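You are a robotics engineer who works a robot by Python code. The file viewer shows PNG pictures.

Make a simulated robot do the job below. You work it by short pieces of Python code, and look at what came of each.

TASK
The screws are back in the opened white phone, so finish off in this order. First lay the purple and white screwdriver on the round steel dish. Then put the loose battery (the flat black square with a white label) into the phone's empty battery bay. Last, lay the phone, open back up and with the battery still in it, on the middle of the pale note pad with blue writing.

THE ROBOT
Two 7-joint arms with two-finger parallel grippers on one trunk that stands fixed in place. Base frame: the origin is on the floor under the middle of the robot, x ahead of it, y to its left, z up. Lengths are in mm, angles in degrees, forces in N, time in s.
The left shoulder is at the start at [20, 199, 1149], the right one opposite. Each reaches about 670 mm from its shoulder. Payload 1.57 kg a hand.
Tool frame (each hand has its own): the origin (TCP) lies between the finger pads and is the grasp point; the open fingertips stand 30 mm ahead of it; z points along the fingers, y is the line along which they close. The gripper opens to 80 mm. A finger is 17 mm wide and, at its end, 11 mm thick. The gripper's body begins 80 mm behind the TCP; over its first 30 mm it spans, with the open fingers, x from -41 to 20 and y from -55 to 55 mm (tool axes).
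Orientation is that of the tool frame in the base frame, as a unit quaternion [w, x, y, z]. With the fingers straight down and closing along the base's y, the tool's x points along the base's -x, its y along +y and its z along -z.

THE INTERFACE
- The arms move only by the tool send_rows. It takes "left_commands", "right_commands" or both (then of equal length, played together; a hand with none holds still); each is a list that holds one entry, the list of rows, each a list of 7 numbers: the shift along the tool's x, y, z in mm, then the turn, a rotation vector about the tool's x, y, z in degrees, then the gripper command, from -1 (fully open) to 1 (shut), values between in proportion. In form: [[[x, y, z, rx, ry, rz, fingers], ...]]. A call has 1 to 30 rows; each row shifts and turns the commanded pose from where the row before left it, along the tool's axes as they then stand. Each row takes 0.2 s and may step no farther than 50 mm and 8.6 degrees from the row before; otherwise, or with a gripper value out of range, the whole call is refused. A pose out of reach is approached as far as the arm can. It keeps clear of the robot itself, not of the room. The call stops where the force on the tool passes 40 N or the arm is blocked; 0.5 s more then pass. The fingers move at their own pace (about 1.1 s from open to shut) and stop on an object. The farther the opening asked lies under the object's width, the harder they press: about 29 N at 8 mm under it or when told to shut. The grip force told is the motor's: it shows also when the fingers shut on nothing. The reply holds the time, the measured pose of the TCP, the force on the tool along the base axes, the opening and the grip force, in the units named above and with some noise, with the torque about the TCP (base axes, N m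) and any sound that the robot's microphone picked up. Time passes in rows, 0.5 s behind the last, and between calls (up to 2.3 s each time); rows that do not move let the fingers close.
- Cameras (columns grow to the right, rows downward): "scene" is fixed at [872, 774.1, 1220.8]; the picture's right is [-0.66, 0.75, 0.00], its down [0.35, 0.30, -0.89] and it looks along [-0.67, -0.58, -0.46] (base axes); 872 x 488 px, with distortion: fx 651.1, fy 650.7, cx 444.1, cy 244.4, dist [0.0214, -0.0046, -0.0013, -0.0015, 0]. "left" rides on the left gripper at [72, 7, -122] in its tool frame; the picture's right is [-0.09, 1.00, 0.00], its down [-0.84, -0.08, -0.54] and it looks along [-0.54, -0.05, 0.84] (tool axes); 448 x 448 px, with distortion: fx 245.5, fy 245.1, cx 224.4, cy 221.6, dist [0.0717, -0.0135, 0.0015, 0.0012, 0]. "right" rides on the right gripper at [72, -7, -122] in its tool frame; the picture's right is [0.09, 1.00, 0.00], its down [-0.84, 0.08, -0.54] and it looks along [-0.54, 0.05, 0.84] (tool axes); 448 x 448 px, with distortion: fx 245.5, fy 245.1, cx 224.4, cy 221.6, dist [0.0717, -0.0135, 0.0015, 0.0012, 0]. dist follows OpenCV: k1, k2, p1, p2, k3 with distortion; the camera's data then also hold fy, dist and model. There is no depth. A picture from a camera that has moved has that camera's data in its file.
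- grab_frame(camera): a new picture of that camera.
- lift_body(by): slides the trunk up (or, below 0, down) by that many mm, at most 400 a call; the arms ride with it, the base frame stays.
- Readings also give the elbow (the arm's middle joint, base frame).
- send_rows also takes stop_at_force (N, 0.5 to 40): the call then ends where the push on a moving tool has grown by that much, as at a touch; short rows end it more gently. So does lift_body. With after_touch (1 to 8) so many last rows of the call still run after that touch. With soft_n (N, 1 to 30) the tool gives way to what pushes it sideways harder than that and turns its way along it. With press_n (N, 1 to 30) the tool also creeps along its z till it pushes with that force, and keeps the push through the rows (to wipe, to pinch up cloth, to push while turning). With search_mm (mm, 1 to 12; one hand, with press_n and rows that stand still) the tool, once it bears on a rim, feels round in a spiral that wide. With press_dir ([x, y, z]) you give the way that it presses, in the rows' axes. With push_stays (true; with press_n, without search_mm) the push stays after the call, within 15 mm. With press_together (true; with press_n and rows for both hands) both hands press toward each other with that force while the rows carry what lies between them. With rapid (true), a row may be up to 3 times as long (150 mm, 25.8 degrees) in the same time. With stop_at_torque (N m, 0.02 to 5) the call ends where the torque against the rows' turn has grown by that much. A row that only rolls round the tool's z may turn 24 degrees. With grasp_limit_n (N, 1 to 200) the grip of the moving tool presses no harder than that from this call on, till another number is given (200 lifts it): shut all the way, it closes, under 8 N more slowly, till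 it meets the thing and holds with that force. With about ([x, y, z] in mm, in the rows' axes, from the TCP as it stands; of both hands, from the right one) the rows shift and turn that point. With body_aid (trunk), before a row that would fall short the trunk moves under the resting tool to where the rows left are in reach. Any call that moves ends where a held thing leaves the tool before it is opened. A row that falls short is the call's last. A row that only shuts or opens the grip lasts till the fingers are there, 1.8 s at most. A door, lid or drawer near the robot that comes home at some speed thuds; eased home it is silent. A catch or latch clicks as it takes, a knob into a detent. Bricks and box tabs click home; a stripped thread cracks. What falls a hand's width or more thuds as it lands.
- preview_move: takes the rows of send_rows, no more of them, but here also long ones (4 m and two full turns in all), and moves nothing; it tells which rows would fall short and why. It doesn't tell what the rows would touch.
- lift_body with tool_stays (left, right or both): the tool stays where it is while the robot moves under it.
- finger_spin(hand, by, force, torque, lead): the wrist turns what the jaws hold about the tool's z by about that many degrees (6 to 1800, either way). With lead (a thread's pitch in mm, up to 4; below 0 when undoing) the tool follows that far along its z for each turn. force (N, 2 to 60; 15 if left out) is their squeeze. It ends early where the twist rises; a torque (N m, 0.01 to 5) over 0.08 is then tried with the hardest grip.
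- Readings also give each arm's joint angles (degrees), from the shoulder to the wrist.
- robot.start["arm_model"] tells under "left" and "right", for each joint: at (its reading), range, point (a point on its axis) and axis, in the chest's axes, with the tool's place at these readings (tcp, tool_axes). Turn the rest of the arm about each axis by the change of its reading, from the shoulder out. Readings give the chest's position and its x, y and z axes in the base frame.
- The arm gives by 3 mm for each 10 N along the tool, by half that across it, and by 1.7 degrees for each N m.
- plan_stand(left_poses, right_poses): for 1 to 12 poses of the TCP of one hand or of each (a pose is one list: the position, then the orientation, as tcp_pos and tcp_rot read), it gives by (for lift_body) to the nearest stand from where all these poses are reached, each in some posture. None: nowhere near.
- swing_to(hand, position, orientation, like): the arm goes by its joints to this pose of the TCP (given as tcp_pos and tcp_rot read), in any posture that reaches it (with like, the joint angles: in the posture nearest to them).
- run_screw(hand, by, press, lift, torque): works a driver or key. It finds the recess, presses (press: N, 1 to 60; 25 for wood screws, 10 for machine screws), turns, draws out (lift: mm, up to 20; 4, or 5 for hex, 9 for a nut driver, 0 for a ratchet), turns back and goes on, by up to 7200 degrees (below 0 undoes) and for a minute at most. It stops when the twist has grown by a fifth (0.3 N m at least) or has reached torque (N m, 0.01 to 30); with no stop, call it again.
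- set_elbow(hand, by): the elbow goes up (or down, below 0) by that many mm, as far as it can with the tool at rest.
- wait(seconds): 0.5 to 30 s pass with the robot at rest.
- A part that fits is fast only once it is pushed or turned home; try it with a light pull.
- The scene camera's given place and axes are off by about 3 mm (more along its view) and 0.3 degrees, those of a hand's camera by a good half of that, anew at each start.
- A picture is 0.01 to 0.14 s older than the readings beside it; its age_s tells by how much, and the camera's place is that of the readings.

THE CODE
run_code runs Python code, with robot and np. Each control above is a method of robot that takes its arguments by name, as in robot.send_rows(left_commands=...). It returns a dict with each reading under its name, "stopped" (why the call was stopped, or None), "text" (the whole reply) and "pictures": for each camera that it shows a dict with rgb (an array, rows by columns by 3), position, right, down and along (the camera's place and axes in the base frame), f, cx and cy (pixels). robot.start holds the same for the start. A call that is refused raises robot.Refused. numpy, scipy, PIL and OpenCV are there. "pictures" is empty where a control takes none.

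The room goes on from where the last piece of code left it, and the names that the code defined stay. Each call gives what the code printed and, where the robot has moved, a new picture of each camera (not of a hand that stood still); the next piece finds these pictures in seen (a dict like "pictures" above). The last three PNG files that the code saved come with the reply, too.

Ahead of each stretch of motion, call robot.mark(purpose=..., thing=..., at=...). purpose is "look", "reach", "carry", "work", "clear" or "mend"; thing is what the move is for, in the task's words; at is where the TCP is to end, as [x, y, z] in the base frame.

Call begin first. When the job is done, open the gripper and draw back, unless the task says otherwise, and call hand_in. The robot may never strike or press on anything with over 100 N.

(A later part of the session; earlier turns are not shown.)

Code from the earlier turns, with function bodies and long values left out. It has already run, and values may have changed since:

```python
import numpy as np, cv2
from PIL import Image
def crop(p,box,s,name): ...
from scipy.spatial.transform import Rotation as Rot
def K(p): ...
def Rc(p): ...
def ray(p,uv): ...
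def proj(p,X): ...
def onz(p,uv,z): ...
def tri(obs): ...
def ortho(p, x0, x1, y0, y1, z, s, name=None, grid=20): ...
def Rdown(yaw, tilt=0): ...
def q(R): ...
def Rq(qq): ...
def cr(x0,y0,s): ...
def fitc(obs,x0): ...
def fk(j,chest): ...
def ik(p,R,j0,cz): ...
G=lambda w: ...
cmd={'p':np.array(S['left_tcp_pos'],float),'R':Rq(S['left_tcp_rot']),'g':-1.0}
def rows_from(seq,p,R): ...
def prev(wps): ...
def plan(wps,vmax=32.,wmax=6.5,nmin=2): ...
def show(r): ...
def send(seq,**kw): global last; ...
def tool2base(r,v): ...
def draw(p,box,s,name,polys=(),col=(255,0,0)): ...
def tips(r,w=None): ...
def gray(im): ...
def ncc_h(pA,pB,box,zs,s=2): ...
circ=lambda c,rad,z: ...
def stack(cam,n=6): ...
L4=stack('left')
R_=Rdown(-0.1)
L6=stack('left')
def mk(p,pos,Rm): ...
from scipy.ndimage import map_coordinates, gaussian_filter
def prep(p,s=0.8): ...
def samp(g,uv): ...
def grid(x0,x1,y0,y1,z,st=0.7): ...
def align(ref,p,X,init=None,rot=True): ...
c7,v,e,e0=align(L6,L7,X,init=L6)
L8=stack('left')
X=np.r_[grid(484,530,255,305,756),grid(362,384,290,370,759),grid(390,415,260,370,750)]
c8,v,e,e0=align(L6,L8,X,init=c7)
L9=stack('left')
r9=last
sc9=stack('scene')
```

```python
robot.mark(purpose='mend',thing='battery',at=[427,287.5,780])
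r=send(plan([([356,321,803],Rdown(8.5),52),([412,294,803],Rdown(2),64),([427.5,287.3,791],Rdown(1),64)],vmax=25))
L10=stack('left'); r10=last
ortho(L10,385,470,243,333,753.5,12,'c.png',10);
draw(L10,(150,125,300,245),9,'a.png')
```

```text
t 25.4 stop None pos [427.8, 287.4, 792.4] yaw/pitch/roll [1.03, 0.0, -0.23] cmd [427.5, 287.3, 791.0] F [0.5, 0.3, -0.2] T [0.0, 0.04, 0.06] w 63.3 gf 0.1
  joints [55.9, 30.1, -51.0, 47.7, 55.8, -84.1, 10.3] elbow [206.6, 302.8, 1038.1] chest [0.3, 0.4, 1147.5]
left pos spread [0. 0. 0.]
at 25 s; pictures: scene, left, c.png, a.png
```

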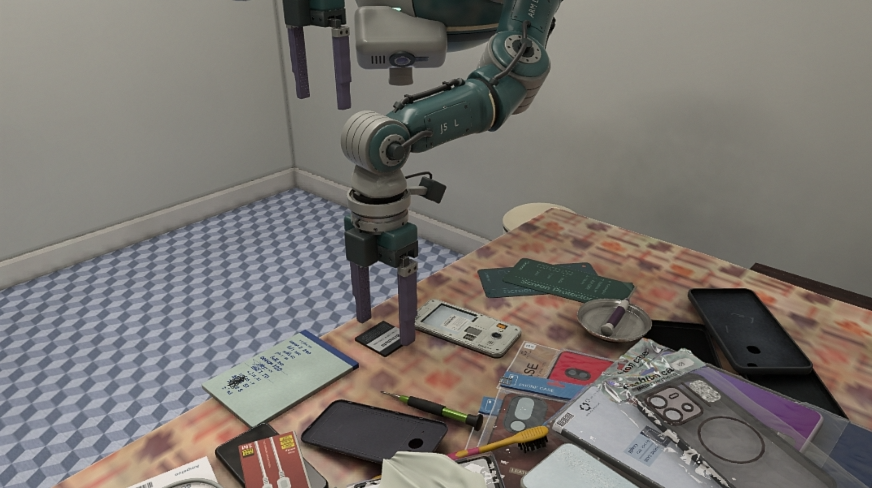

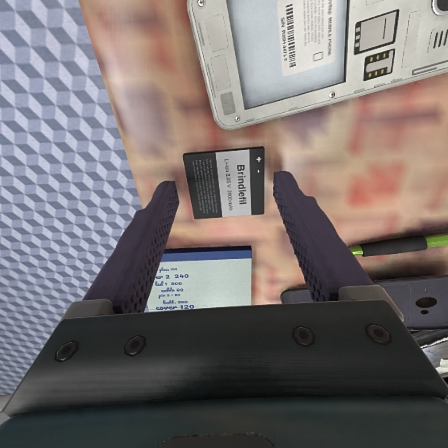

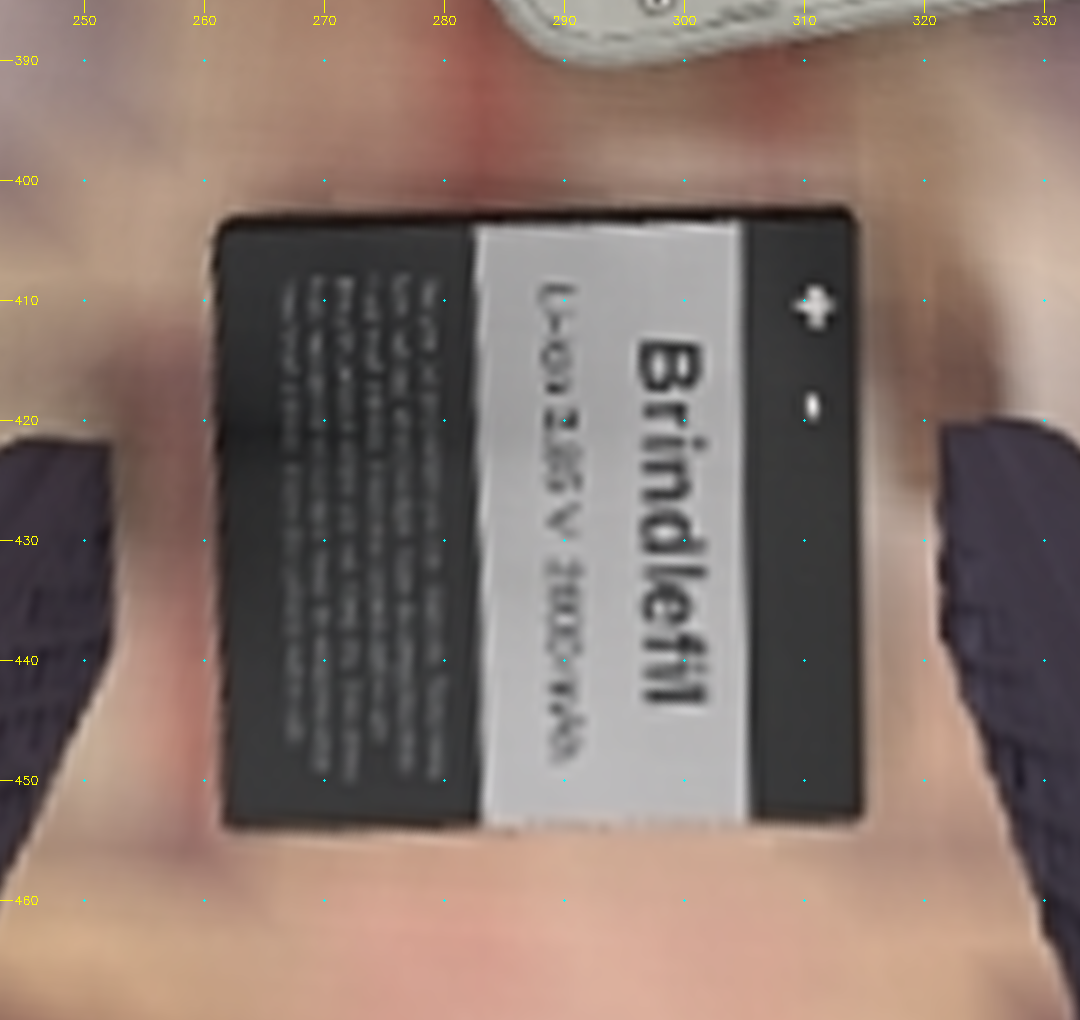

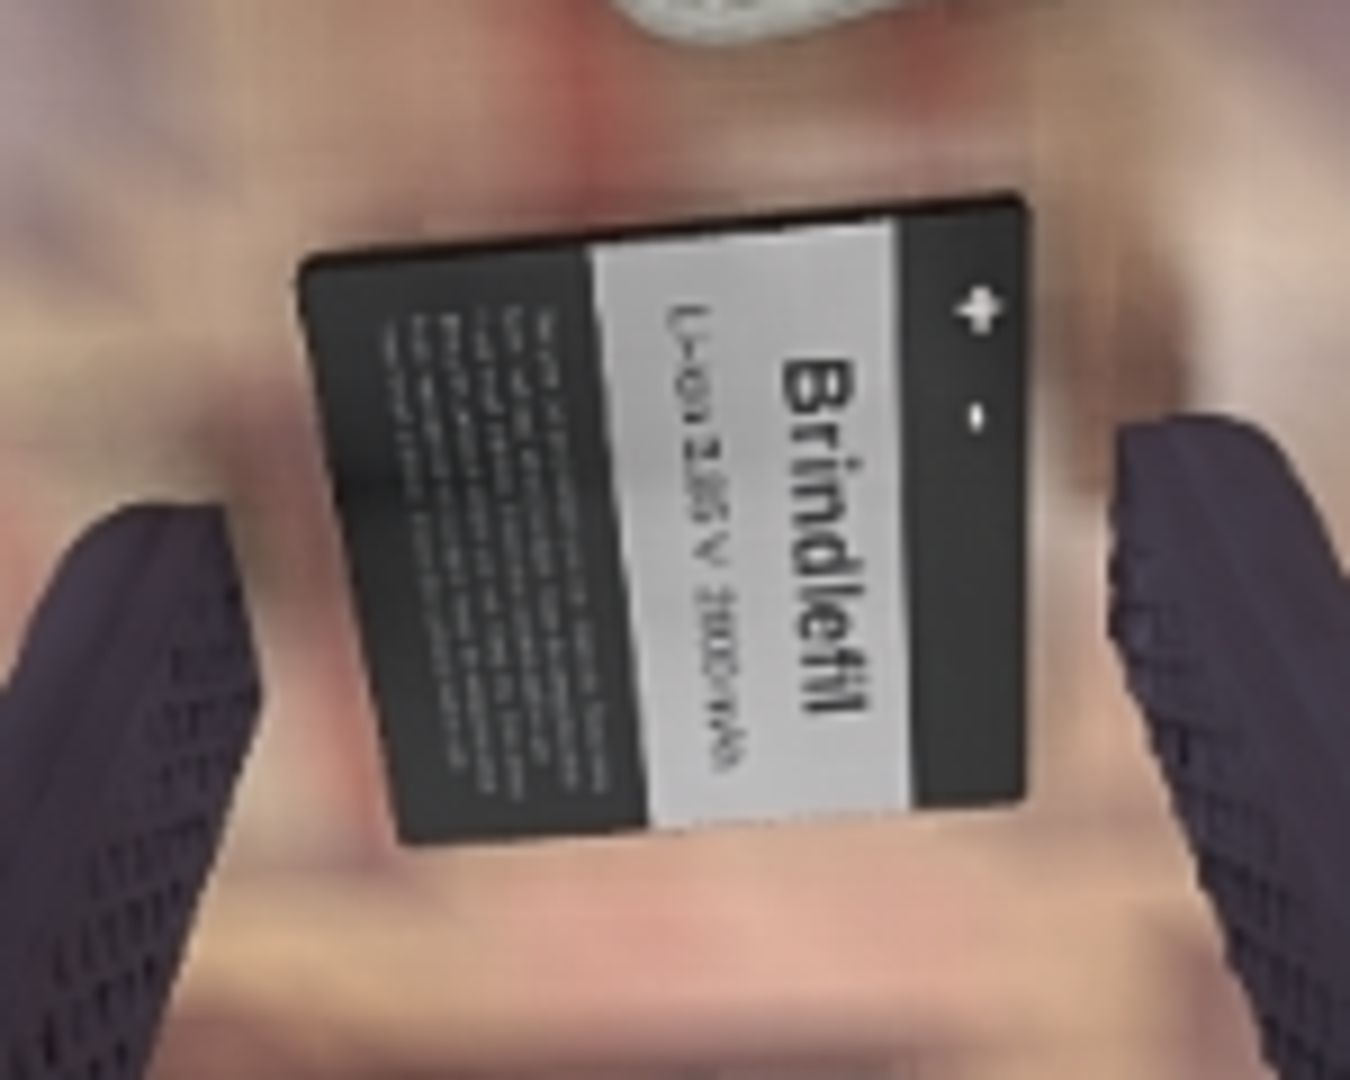

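```python
R_=Rdown(0.8)
seq=[(np.array([x,288,z]),R_,G(w)) for x,z,w in ((429.3,787,64),(430,784,64),(430,782,64),(430,780.8,64),(430,780,64),(430,779.3,64),(430,778.6,64),(430,777.9,64),(430,777.2,64),(430,776.5,64),(430,775.8,64))]
r=send(seq,stop_at_force=3)
L11=stack('left'); r11=last
X=np.r_[grid(401,456,260,316,753.5),grid(484,520,255,305,756),grid(345,384,290,390,759)]
c11,v,e,e0=align(L10,L11,X); print(c11['position']-L10['position'],e,e0)
Xp=np.r_[grid(484,520,255,305,756),grid(362,384,290,370,759),grid(460,478,260,340,750)]
c11b,v,e,e0=align(L6,L11,Xp); print('vs first touch',c11b['position']-L6['position'],v,e,e0)
draw(L11,(150,125,300,245),9,'a.png')
```

```text
t 27.6 stop stopped in row 9 (left hand): the force on the tool changed by as much as was asked; the commanded pose now lies on the row's line, as far along as the tool got pos [429.8, 287.8, 778.7] yaw/pitch/roll [0.69, 0.0, -0.11] cmd [429.8, 287.8, 778.7] F [-0.1, -0.8, 0.5] T [0.02, -0.01, -0.01] w 63.3 gf 0.2
  joints [56.1, 28.0, -51.2, 42.5, 55.2, -81.5, 7.6] elbow [214.4, 292.6, 1036.7] chest [0.3, 0.4, 1147.4]
left pos spread [0. 0. 0.]
[  1.98   1.14 -11.48] 3.7731373774084673 22.01140288695742
vs first touch [-18.05   7.17  -0.32] [ 1.25  1.47 -1.02  0.41 -0.28  0.26 -0.13] 12.890795265438236 18.224020978290806
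at 28 s; pictures: scene, left, a.png
```

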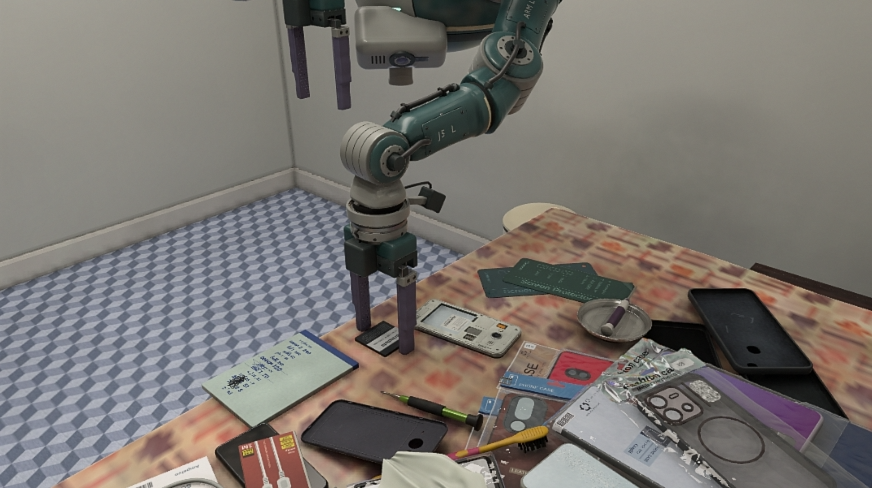

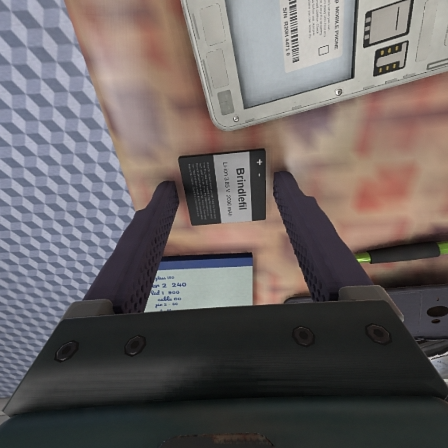

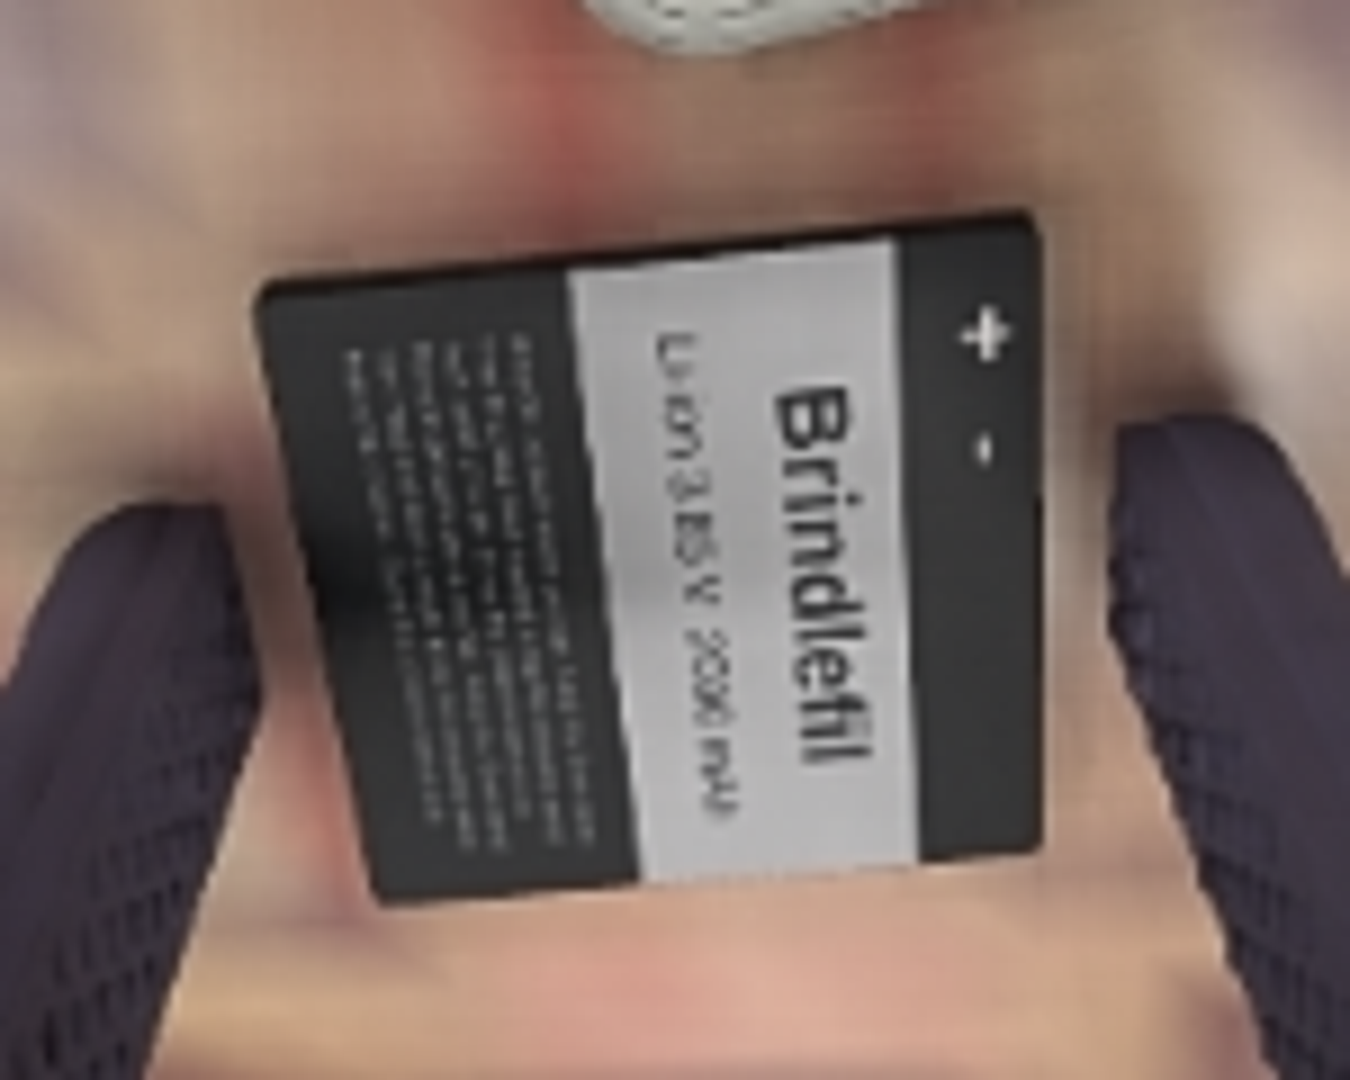

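```python
cmd['R']=R_; cmd['p']=np.array([430,288,778.7])
r=send([(cmd['p'],R_,G(40))],grasp_limit_n=15)
L12=stack('left',4); r12=last
r=send([(cmd['p']+[0,0,dz],R_,G(40)) for dz in (1.5,4,7,9)])
L13=stack('left',4); r13=last; sc13=stack('scene',4)
A=[]
for p in (L12,L13):
    draw(p,(160,135,290,240),6,'t.png'); A.append(np.array(Image.open('t.png')))
Image.fromarray(np.hstack(A)).save('a.png')
draw(sc13,(345,300,425,365),14,'b.png')
```

```text
t 29.0 stop None pos [429.7, 288.0, 778.7] yaw/pitch/roll [0.69, 0.0, -0.11] cmd [430.0, 288.0, 778.7] F [0.3, -0.3, -0.2] T [0.02, 0.0, 0.0] w 52.9 gf 14.9
  joints [56.1, 28.0, -51.2, 42.5, 55.2, -81.4, 7.6] elbow [214.4, 292.6, 1036.7] chest [0.3, 0.4, 1147.5]
left pos spread [0. 0. 0.]
t 30.1 stop None pos [429.1, 289.0, 789.0] yaw/pitch/roll [0.69, 0.0, -0.11] cmd [430.0, 288.0, 787.7] F [-0.1, -0.1, -0.5] T [-0.03, 0.0, 0.0] w 52.9 gf 14.2
  joints [56.3, 29.4, -50.9, 45.9, 55.4, -83.6, 9.0] elbow [212.4, 299.2, 1039.7] chest [0.3, 0.4, 1147.5]
left pos spread [0. 0. 0.]
scene pos spread [0. 0. 0.]
at 30 s; pictures: scene, left, t.png, a.png, b.png
```

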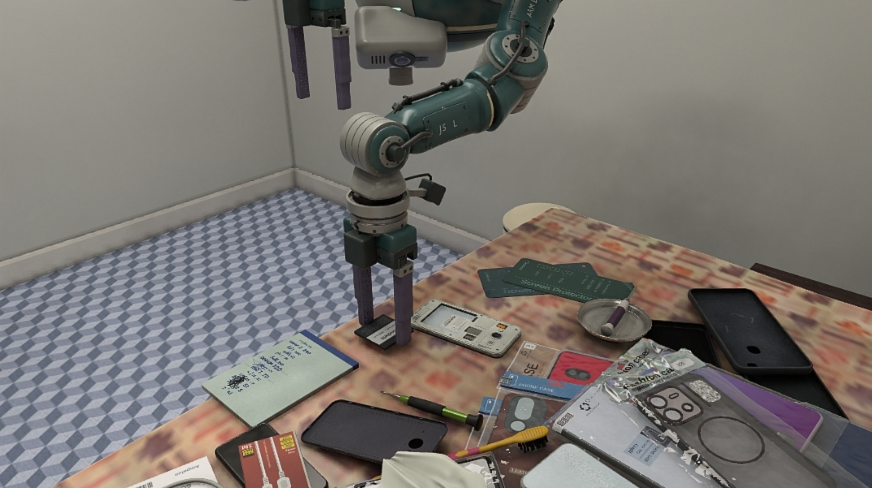

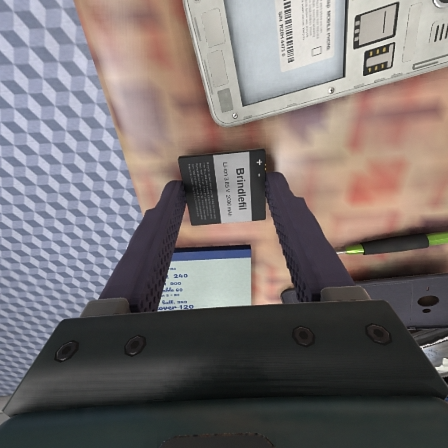

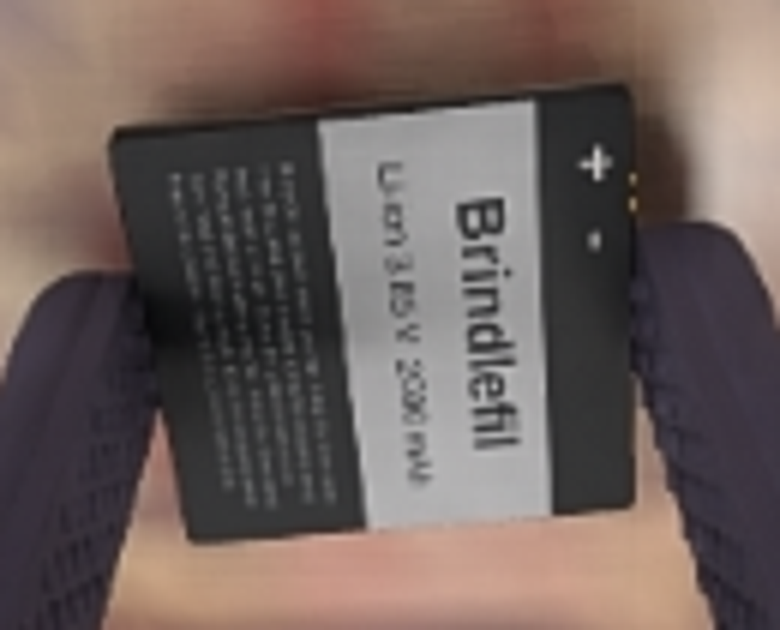

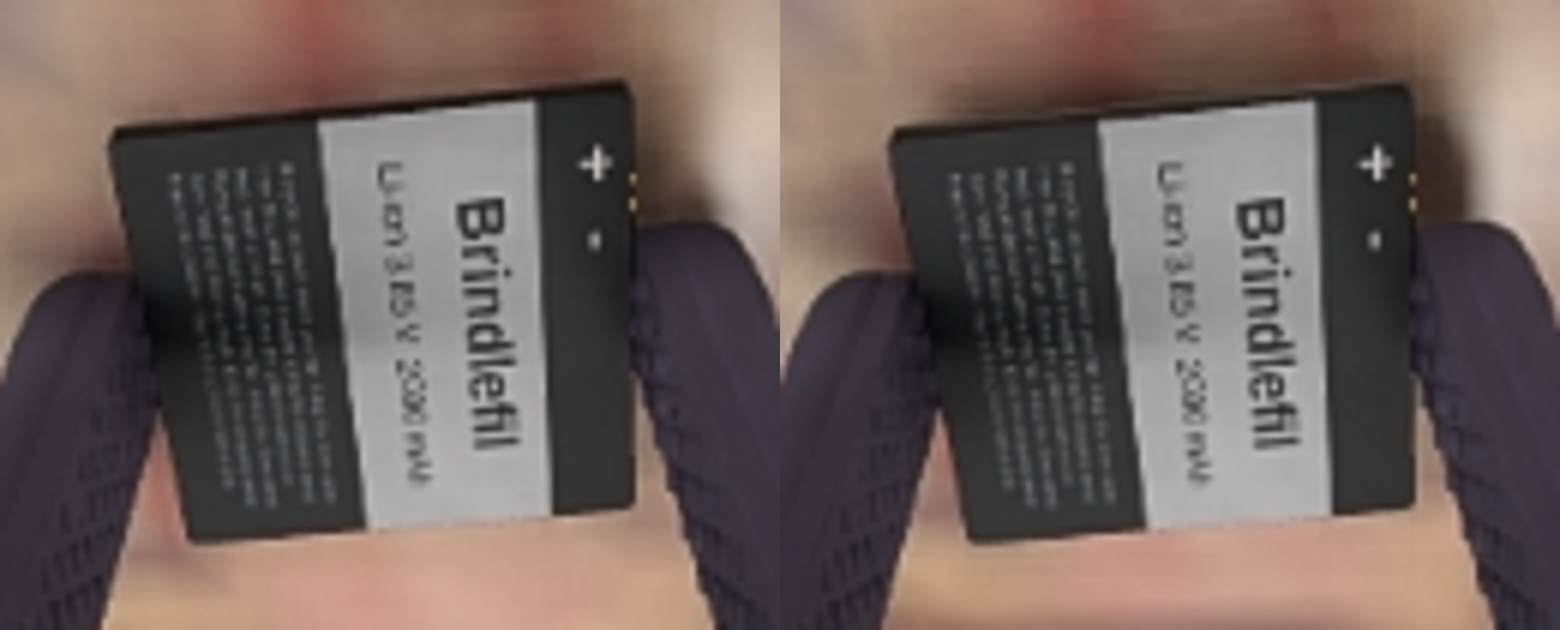

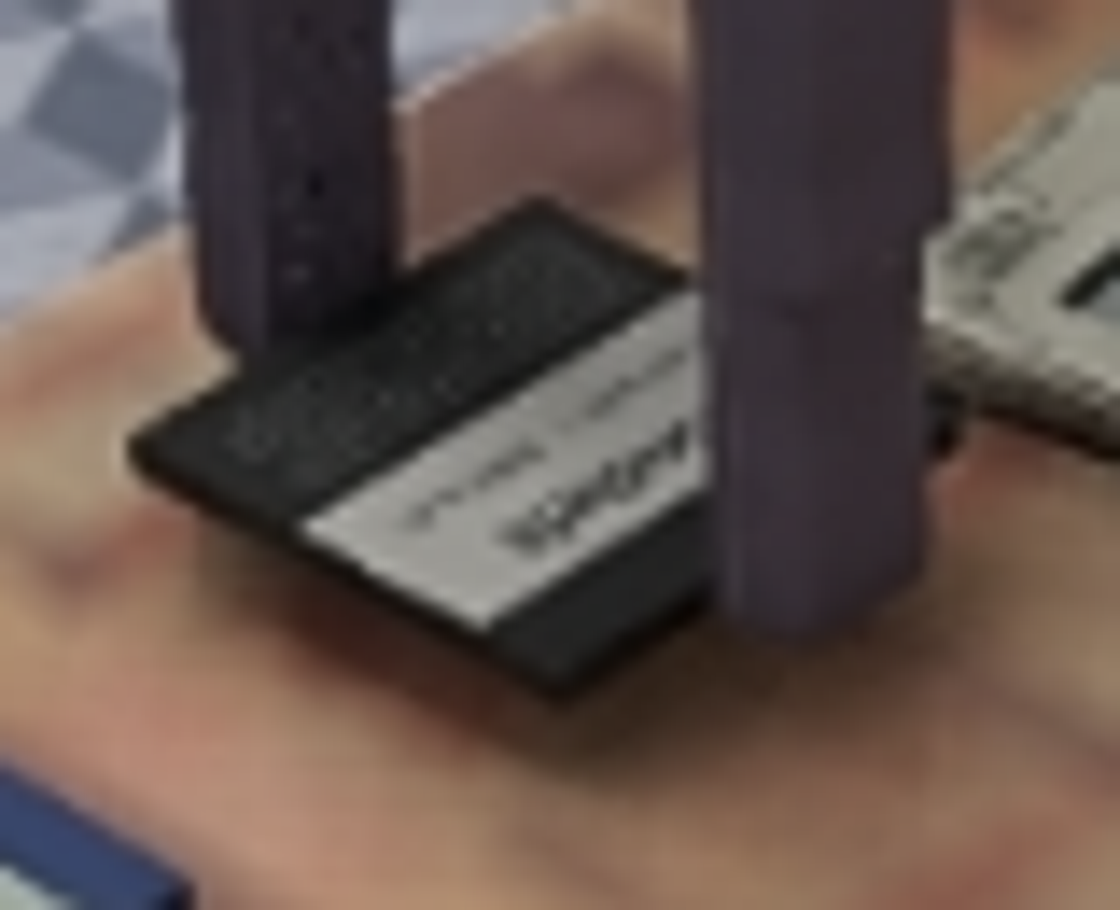

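```python
def edge(p,A,B,z,half=1.8,n=40,ch=None):
    """fit the strongest edge near segment A-B on plane z; returns two points on it"""
    g=np.asarray(p['rgb'],float).mean(2) if ch is None else np.asarray(p['rgb'],float)[...,ch]
    A=np.array(A,float);B=np.array(B,float); d=(B-A)/np.linalg.norm(B-A); nn=np.array([-d[1],d[0]])
    ts=np.linspace(0,1,n); off=np.arange(-half,half+1e-6,0.05); res=[]
    for t in ts:
        P=A+(B-A)*t+off[:,None]*nn; v=samp(g,proj(p,np.c_[P,np.full(len(P),z)]))
        dv=np.abs(np.gradient(gaussian_filter(v,3))); i=dv.argmax(); w=np.clip(dv-dv[i]*.5,0,None); w[np.abs(off-off[i])>.8]=0
        res.append((w*off).sum()/w.sum())
    res=np.array(res); ok=np.ones(n,bool)
    for _ in range(3):
        k=np.polyfit(ts[ok],res[ok],1); e=res-np.polyval(k,ts); ok=np.abs(e)<max(2.5*e[ok].std(),.1)
    return A+nn*k[1],B+nn*(k[0]+k[1]),e[ok].std()
def inter(l1,l2):
    t=np.linalg.solve(np.array([l1[1]-l1[0],l2[0]-l2[1]]).T,l2[0]-l1[0]); return l1[0]+t[0]*(l1[1]-l1[0])
def rect(p,C,z,spans,**k):
    C=np.array(C,float); ls=[]
    for i in range(4):
        A,B=C[i],C[(i+1)%4]; s0,s1=spans[i]; ls.append(edge(p,A+(B-A)*s0,A+(B-A)*s1,z,**k))
    Cn=np.array([inter(ls[i-1],ls[i]) for i in range(4)])
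    sides=[np.linalg.norm(Cn[(i+1)%4]-Cn[i]) for i in range(4)]
    ang=[(np.degrees(np.arctan2(*(Cn[(i+1)%4]-Cn[i])[::-1]))+45)%90-45 for i in range(4)]
    print('centre',Cn.mean(0),'sides',np.array(sides),'ang',np.array(ang),'rms',np.array([l[2] for l in ls])); return Cn
bay=rect(L4,[(325.9,293.3),(316.9,347.2),(367.8,355.6),(377.0,301.9)],759,[(.05,.95),(.4,.95),(.05,.95),(.05,.95)],half=1.0)
c12=mk(L12,c11['position'],Rc(c11))
bat=rect(c11,[(404,261.1),(403.3,314.4),(453.5,315),(454.1,261.7)],753.5,[(.43,.8),(.05,.95),(.05,.95),(.05,.95)],half=1.0)
ortho(c12,395,462,250,325,753.5,14,'a.png',10)
print(c11['position'],L4['position'])
Xph=[]
u=np.array([np.cos(np.radians(9.55)),np.sin(np.radians(9.55))]); w=np.array([-u[1],u[0]]); bc=bay.mean(0)
def pg(a0,a1,b0,b1,z=759,st=.5):
    g=grid(a0,a1,b0,b1,z,st); return np.c_[bc+g[:,:1]*u+g[:,1:2]*w,g[:,2]]
Xph=np.r_[pg(-31,-20,-42,86),pg(-20,8,50,86),pg(-20,-12,-44,-24),pg(8,30,76,86)]
c9,v,e,e0=align(L4,L9,Xph); print('L9',v,e,e0,c9['position'])
```

```text
centre [346.84 324.46] sides [55.65 51.7  55.18 51.63] ang [9.53 8.92 9.46 9.44] rms [0.1  0.02 0.12 0.11]
centre [428.77 287.99] sides [54.14 50.14 54.04 50.02] ang [1.35 0.82 1.22 0.94] rms [0.07 0.02 0.2  0.08]
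[357.38 293.94 902.72] [271.  317.  942.4]
L9 [-1.37  0.83  1.56 -0.98  0.74  0.35  0.  ] 6.904087094458104 19.151871179885344 [272.13 320.63 917.56]
at 30 s; pictures: a.png
```

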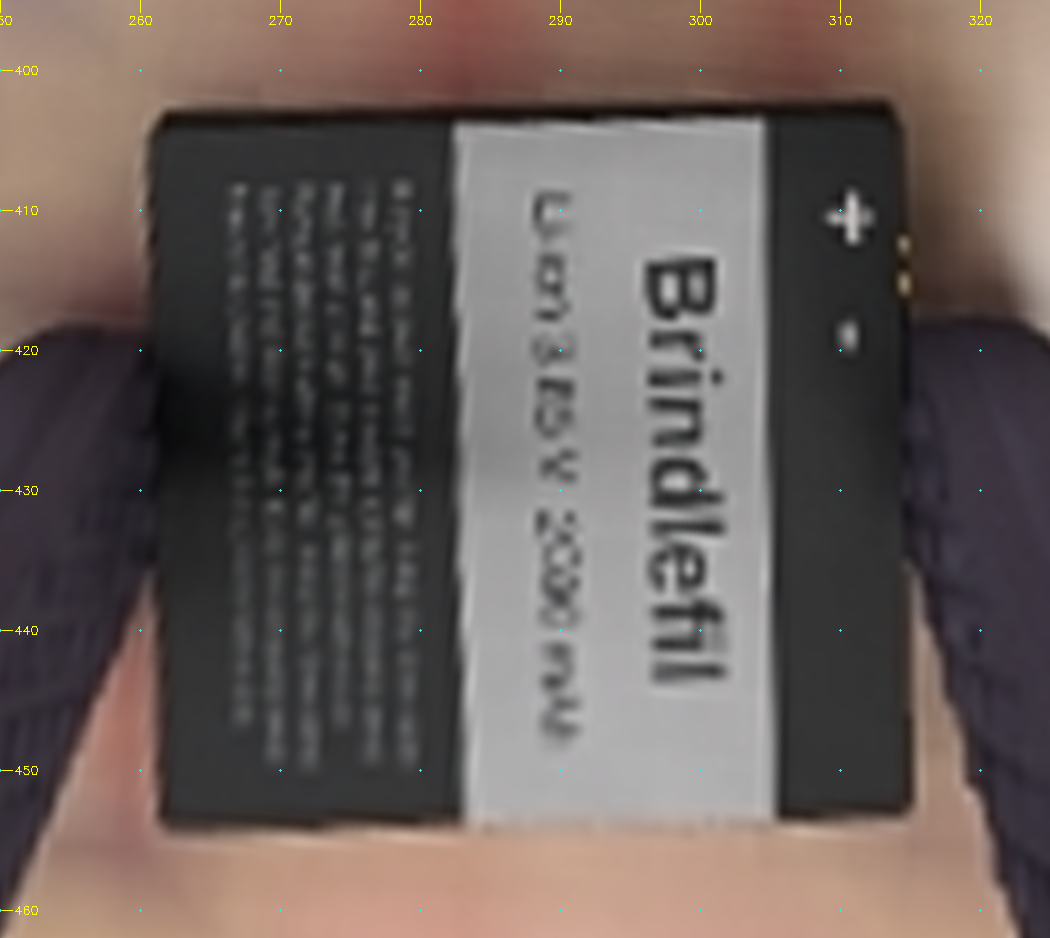

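```python
batC=np.array([428.8,288.05,753.5]); yb=np.radians(1.1)
ub=np.array([np.cos(yb),np.sin(yb),0]); wb=np.array([-np.sin(yb),np.cos(yb),0])
batW=np.array([batC+sa*25.05*ub+sb*26.8*wb for sa,sb in ((-1,-1),(-1,1),(1,1),(1,-1))])
bat_cam=(batW-c11['position'])@Rc(c11)
def batin(c):
    B=bat_cam@Rc(c).T+c['position']; d=B.mean(0)[:2]-bc; e=B[1]-B[0]+B[2]-B[3]
    print('battery vs bay: across %.2f along %.2f  top z %s yaw %.2f'%(d@u,d@w,B[:,2],np.degrees(np.arctan2(-e[0],e[1]))-9.48)); return B
B=batin(c9)
tgt=np.array([348.4,325.9])-(B.mean(0)[:2]-bc); print(tgt)
robot.mark(purpose='carry',thing='battery',at=[float(tgt[0]),float(tgt[1]),788])
r=send(plan([([424,291,798],Rdown(1.3),40),([360,320,799],Rdown(8.5),40),([tgt[0],tgt[1],792.5],Rdown(9.2),40)],vmax=14))
L14=stack('left'); r14=last
draw(L14,(140,110,380,250),6,'a.png')
```

```text
battery vs bay: across -3.23 along 2.33  top z [768.16 768.31 768.23 768.07] yaw 0.51
[351.97 324.13]
t 32.3 stop None pos [350.7, 323.4, 793.8] yaw/pitch/roll [9.06, 0.21, 0.25] cmd [352.0, 324.1, 792.5] F [0.1, 1.1, -0.1] T [-0.03, -0.02, -0.02] w 52.9 gf 14.0
  joints [38.1, 51.0, -44.3, 82.1, 60.3, -87.1, 28.2] elbow [135.5, 372.6, 1029.0] chest [0.3, 0.4, 1147.5]
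left pos spread [0. 0. 0.]
at 32 s; pictures: scene, left, a.png
```

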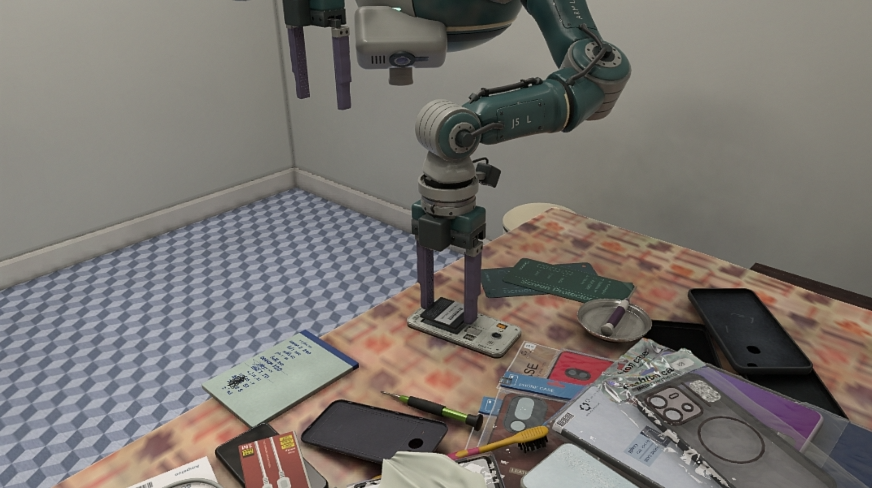

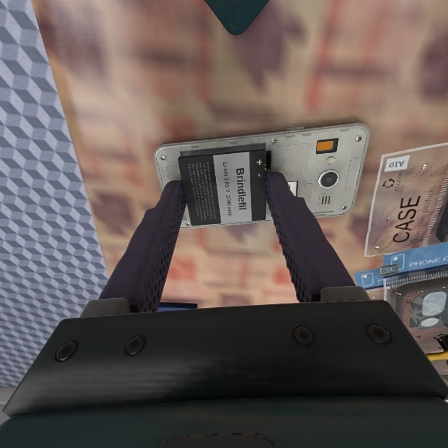

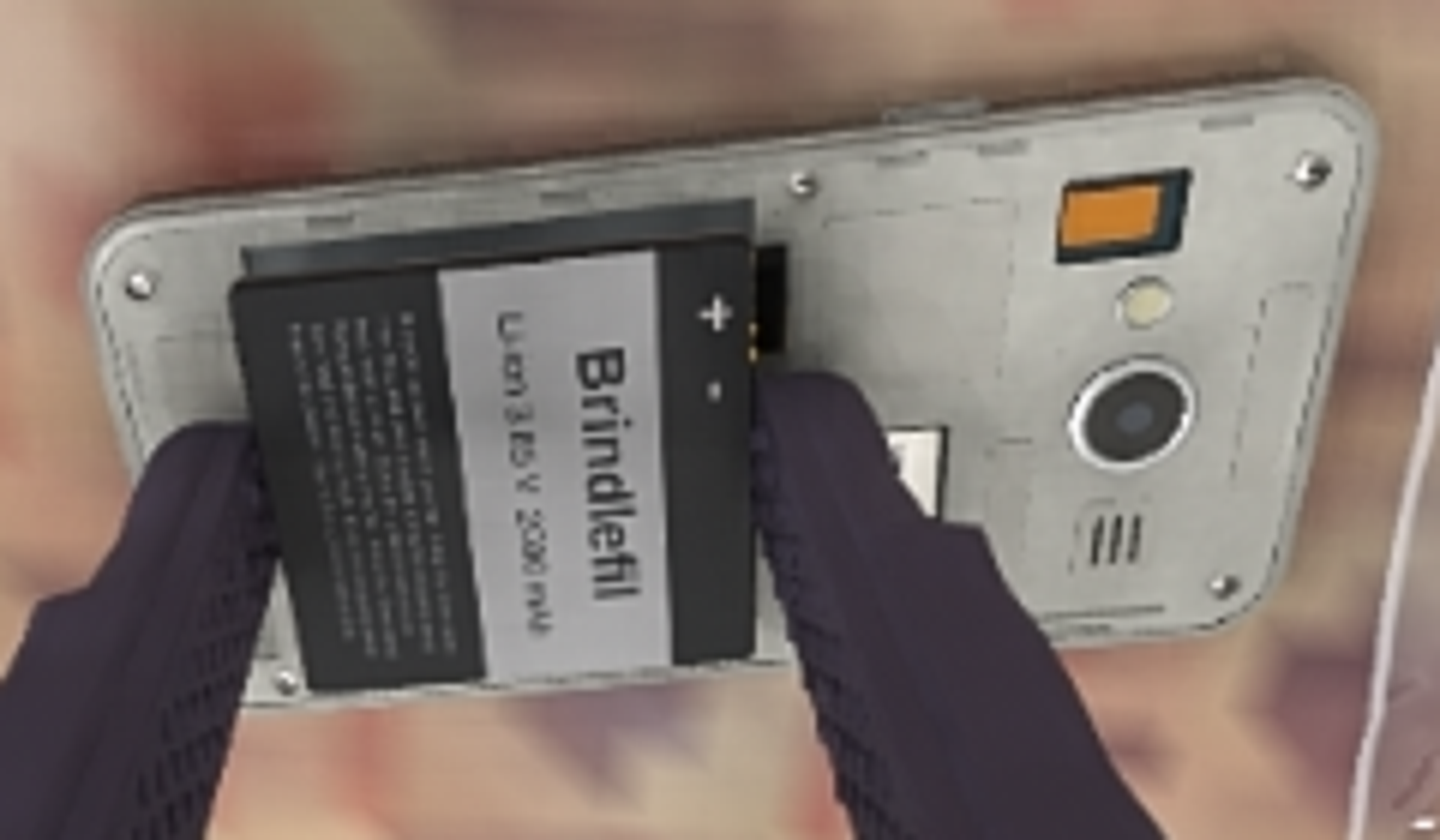

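```python
Xph=np.r_[pg(-33,-27,-42,86),pg(-27,6,46,86),pg(-27,-12,-44,-31),pg(6,32,62,88),pg(-27,-14,30,46)]
def reg(p,init=None,rot=True):
    c,v,e,e0=align(L4,p,Xph,init=init,rot=rot)
    c,v2,e,e0=align(L4,p,Xph,init=c,rot=rot); print('fit',c['position']-p['position'],np.degrees(Rot.from_matrix(Rc(c)@Rc(p).T).as_rotvec()),e,e0); return c
c14=reg(L14); B=batin(c14)
c14b=reg(L14,rot=False); B2=batin(c14b)
bay3=np.c_[bay,np.full(4,759.)]
draw(c14,(165,130,295,240),10,'a.png',[bay3,B])
A=ortho(c14,295,400,265,425,759,6,grid=0);Bq=ortho(L4,295,400,265,425,759,6,grid=0)
Image.fromarray(np.dstack([A.mean(2),Bq.mean(2),Bq.mean(2)]).astype(np.uint8)).save('b.png')
```

```text
fit [ 0.64 -1.56  0.97] [0.2  0.48 0.22] 11.45228871608845 21.98028696343861
battery vs bay: across 1.36 along -1.16  top z [767.09 767.71 767.31 766.69] yaw 0.10
fit [-0.79 -0.64  0.39] [ 0. -0. -0.] 11.552383885856012 21.98028696343861
battery vs bay: across 1.22 along -1.00  top z [767.03 767.39 767.37 767.01] yaw -0.12
at 32 s; pictures: a.png, b.png
```

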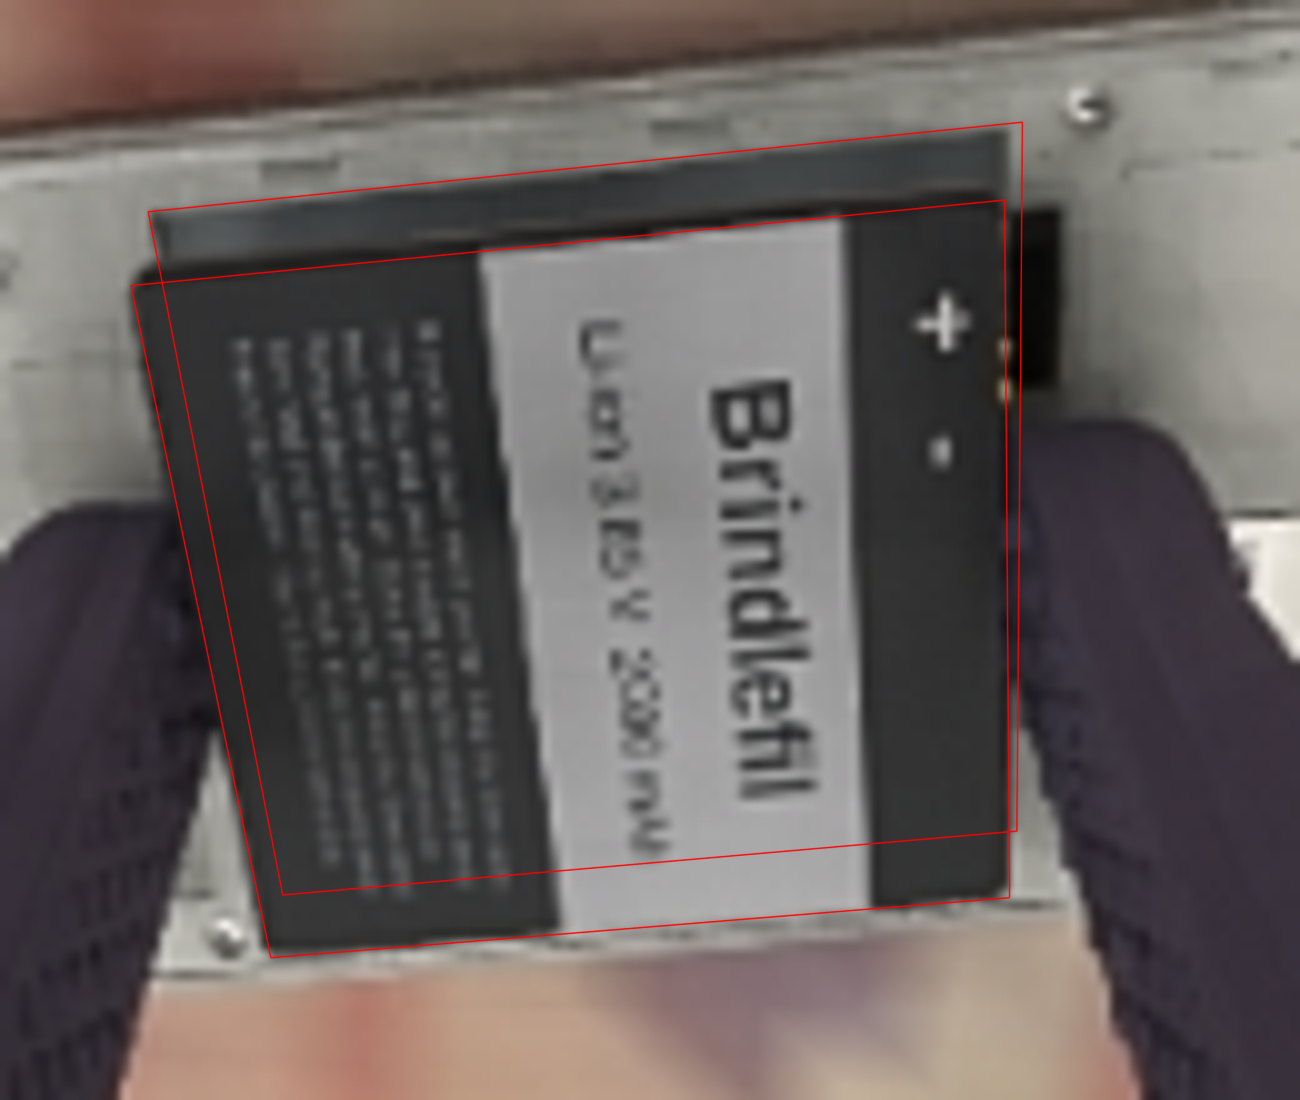

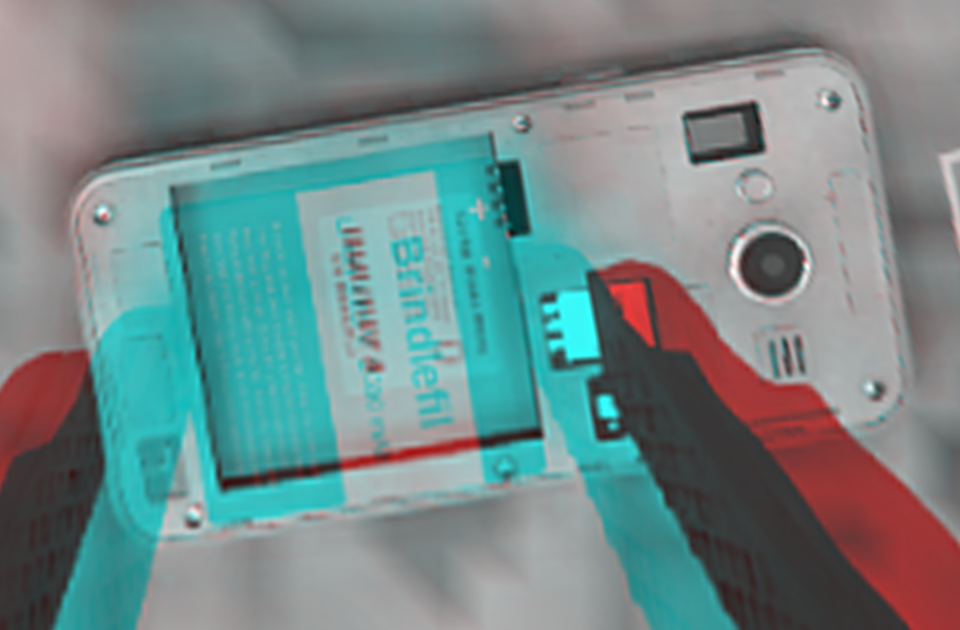

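```python
R_=cmd['R']; xy=cmd['p'][:2]-1.3*u+0.7*w; print(xy)
seq=[(np.r_[xy,z],R_,G(40)) for z in (791,790,789.2,788.6,788,787.4,786.8,786.2,785.6,785)]
r=send(seq,stop_at_force=2.5)
L15=stack('left'); r15=last
c15=reg(L15); B=batin(c15); c15b=reg(L15,rot=False); batin(c15b)
draw(c15,(165,130,295,240),10,'a.png',[bay3])
draw(c15,(165,130,295,240),10,'b.png')
```

```text
[350.57 324.61]
t 34.6 stop stopped in row 9 (left hand): the force on the tool changed by as much as was asked; the commanded pose now lies on the row's line, as far along as the tool got pos [351.1, 325.4, 787.8] yaw/pitch/roll [9.06, 0.21, 0.25] cmd [351.1, 325.4, 787.8] F [0.3, -0.8, 0.4] T [-0.05, -0.01, -0.01] w 52.9 gf 14.5
  joints [37.6, 50.7, -44.4, 81.0, 60.0, -86.1, 27.5] elbow [138.0, 371.8, 1027.7] chest [0.3, 0.4, 1147.5]
left pos spread [0. 0. 0.]
fit [-0.84 -1.17  0.84] [0.11 0.52 0.13] 12.172601590359744 21.98028696343861
battery vs bay: across 1.17 along 0.74  top z [761.46 762.   761.55 761.  ] yaw 0.08
fit [-2.25 -0.64  0.22] [-0. -0. -0.] 12.214211207041494 21.98028696343861
battery vs bay: across 1.14 along 0.83  top z [761.35 761.71 761.69 761.32] yaw -0.05
at 35 s; pictures: scene, left, a.png, b.png
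```

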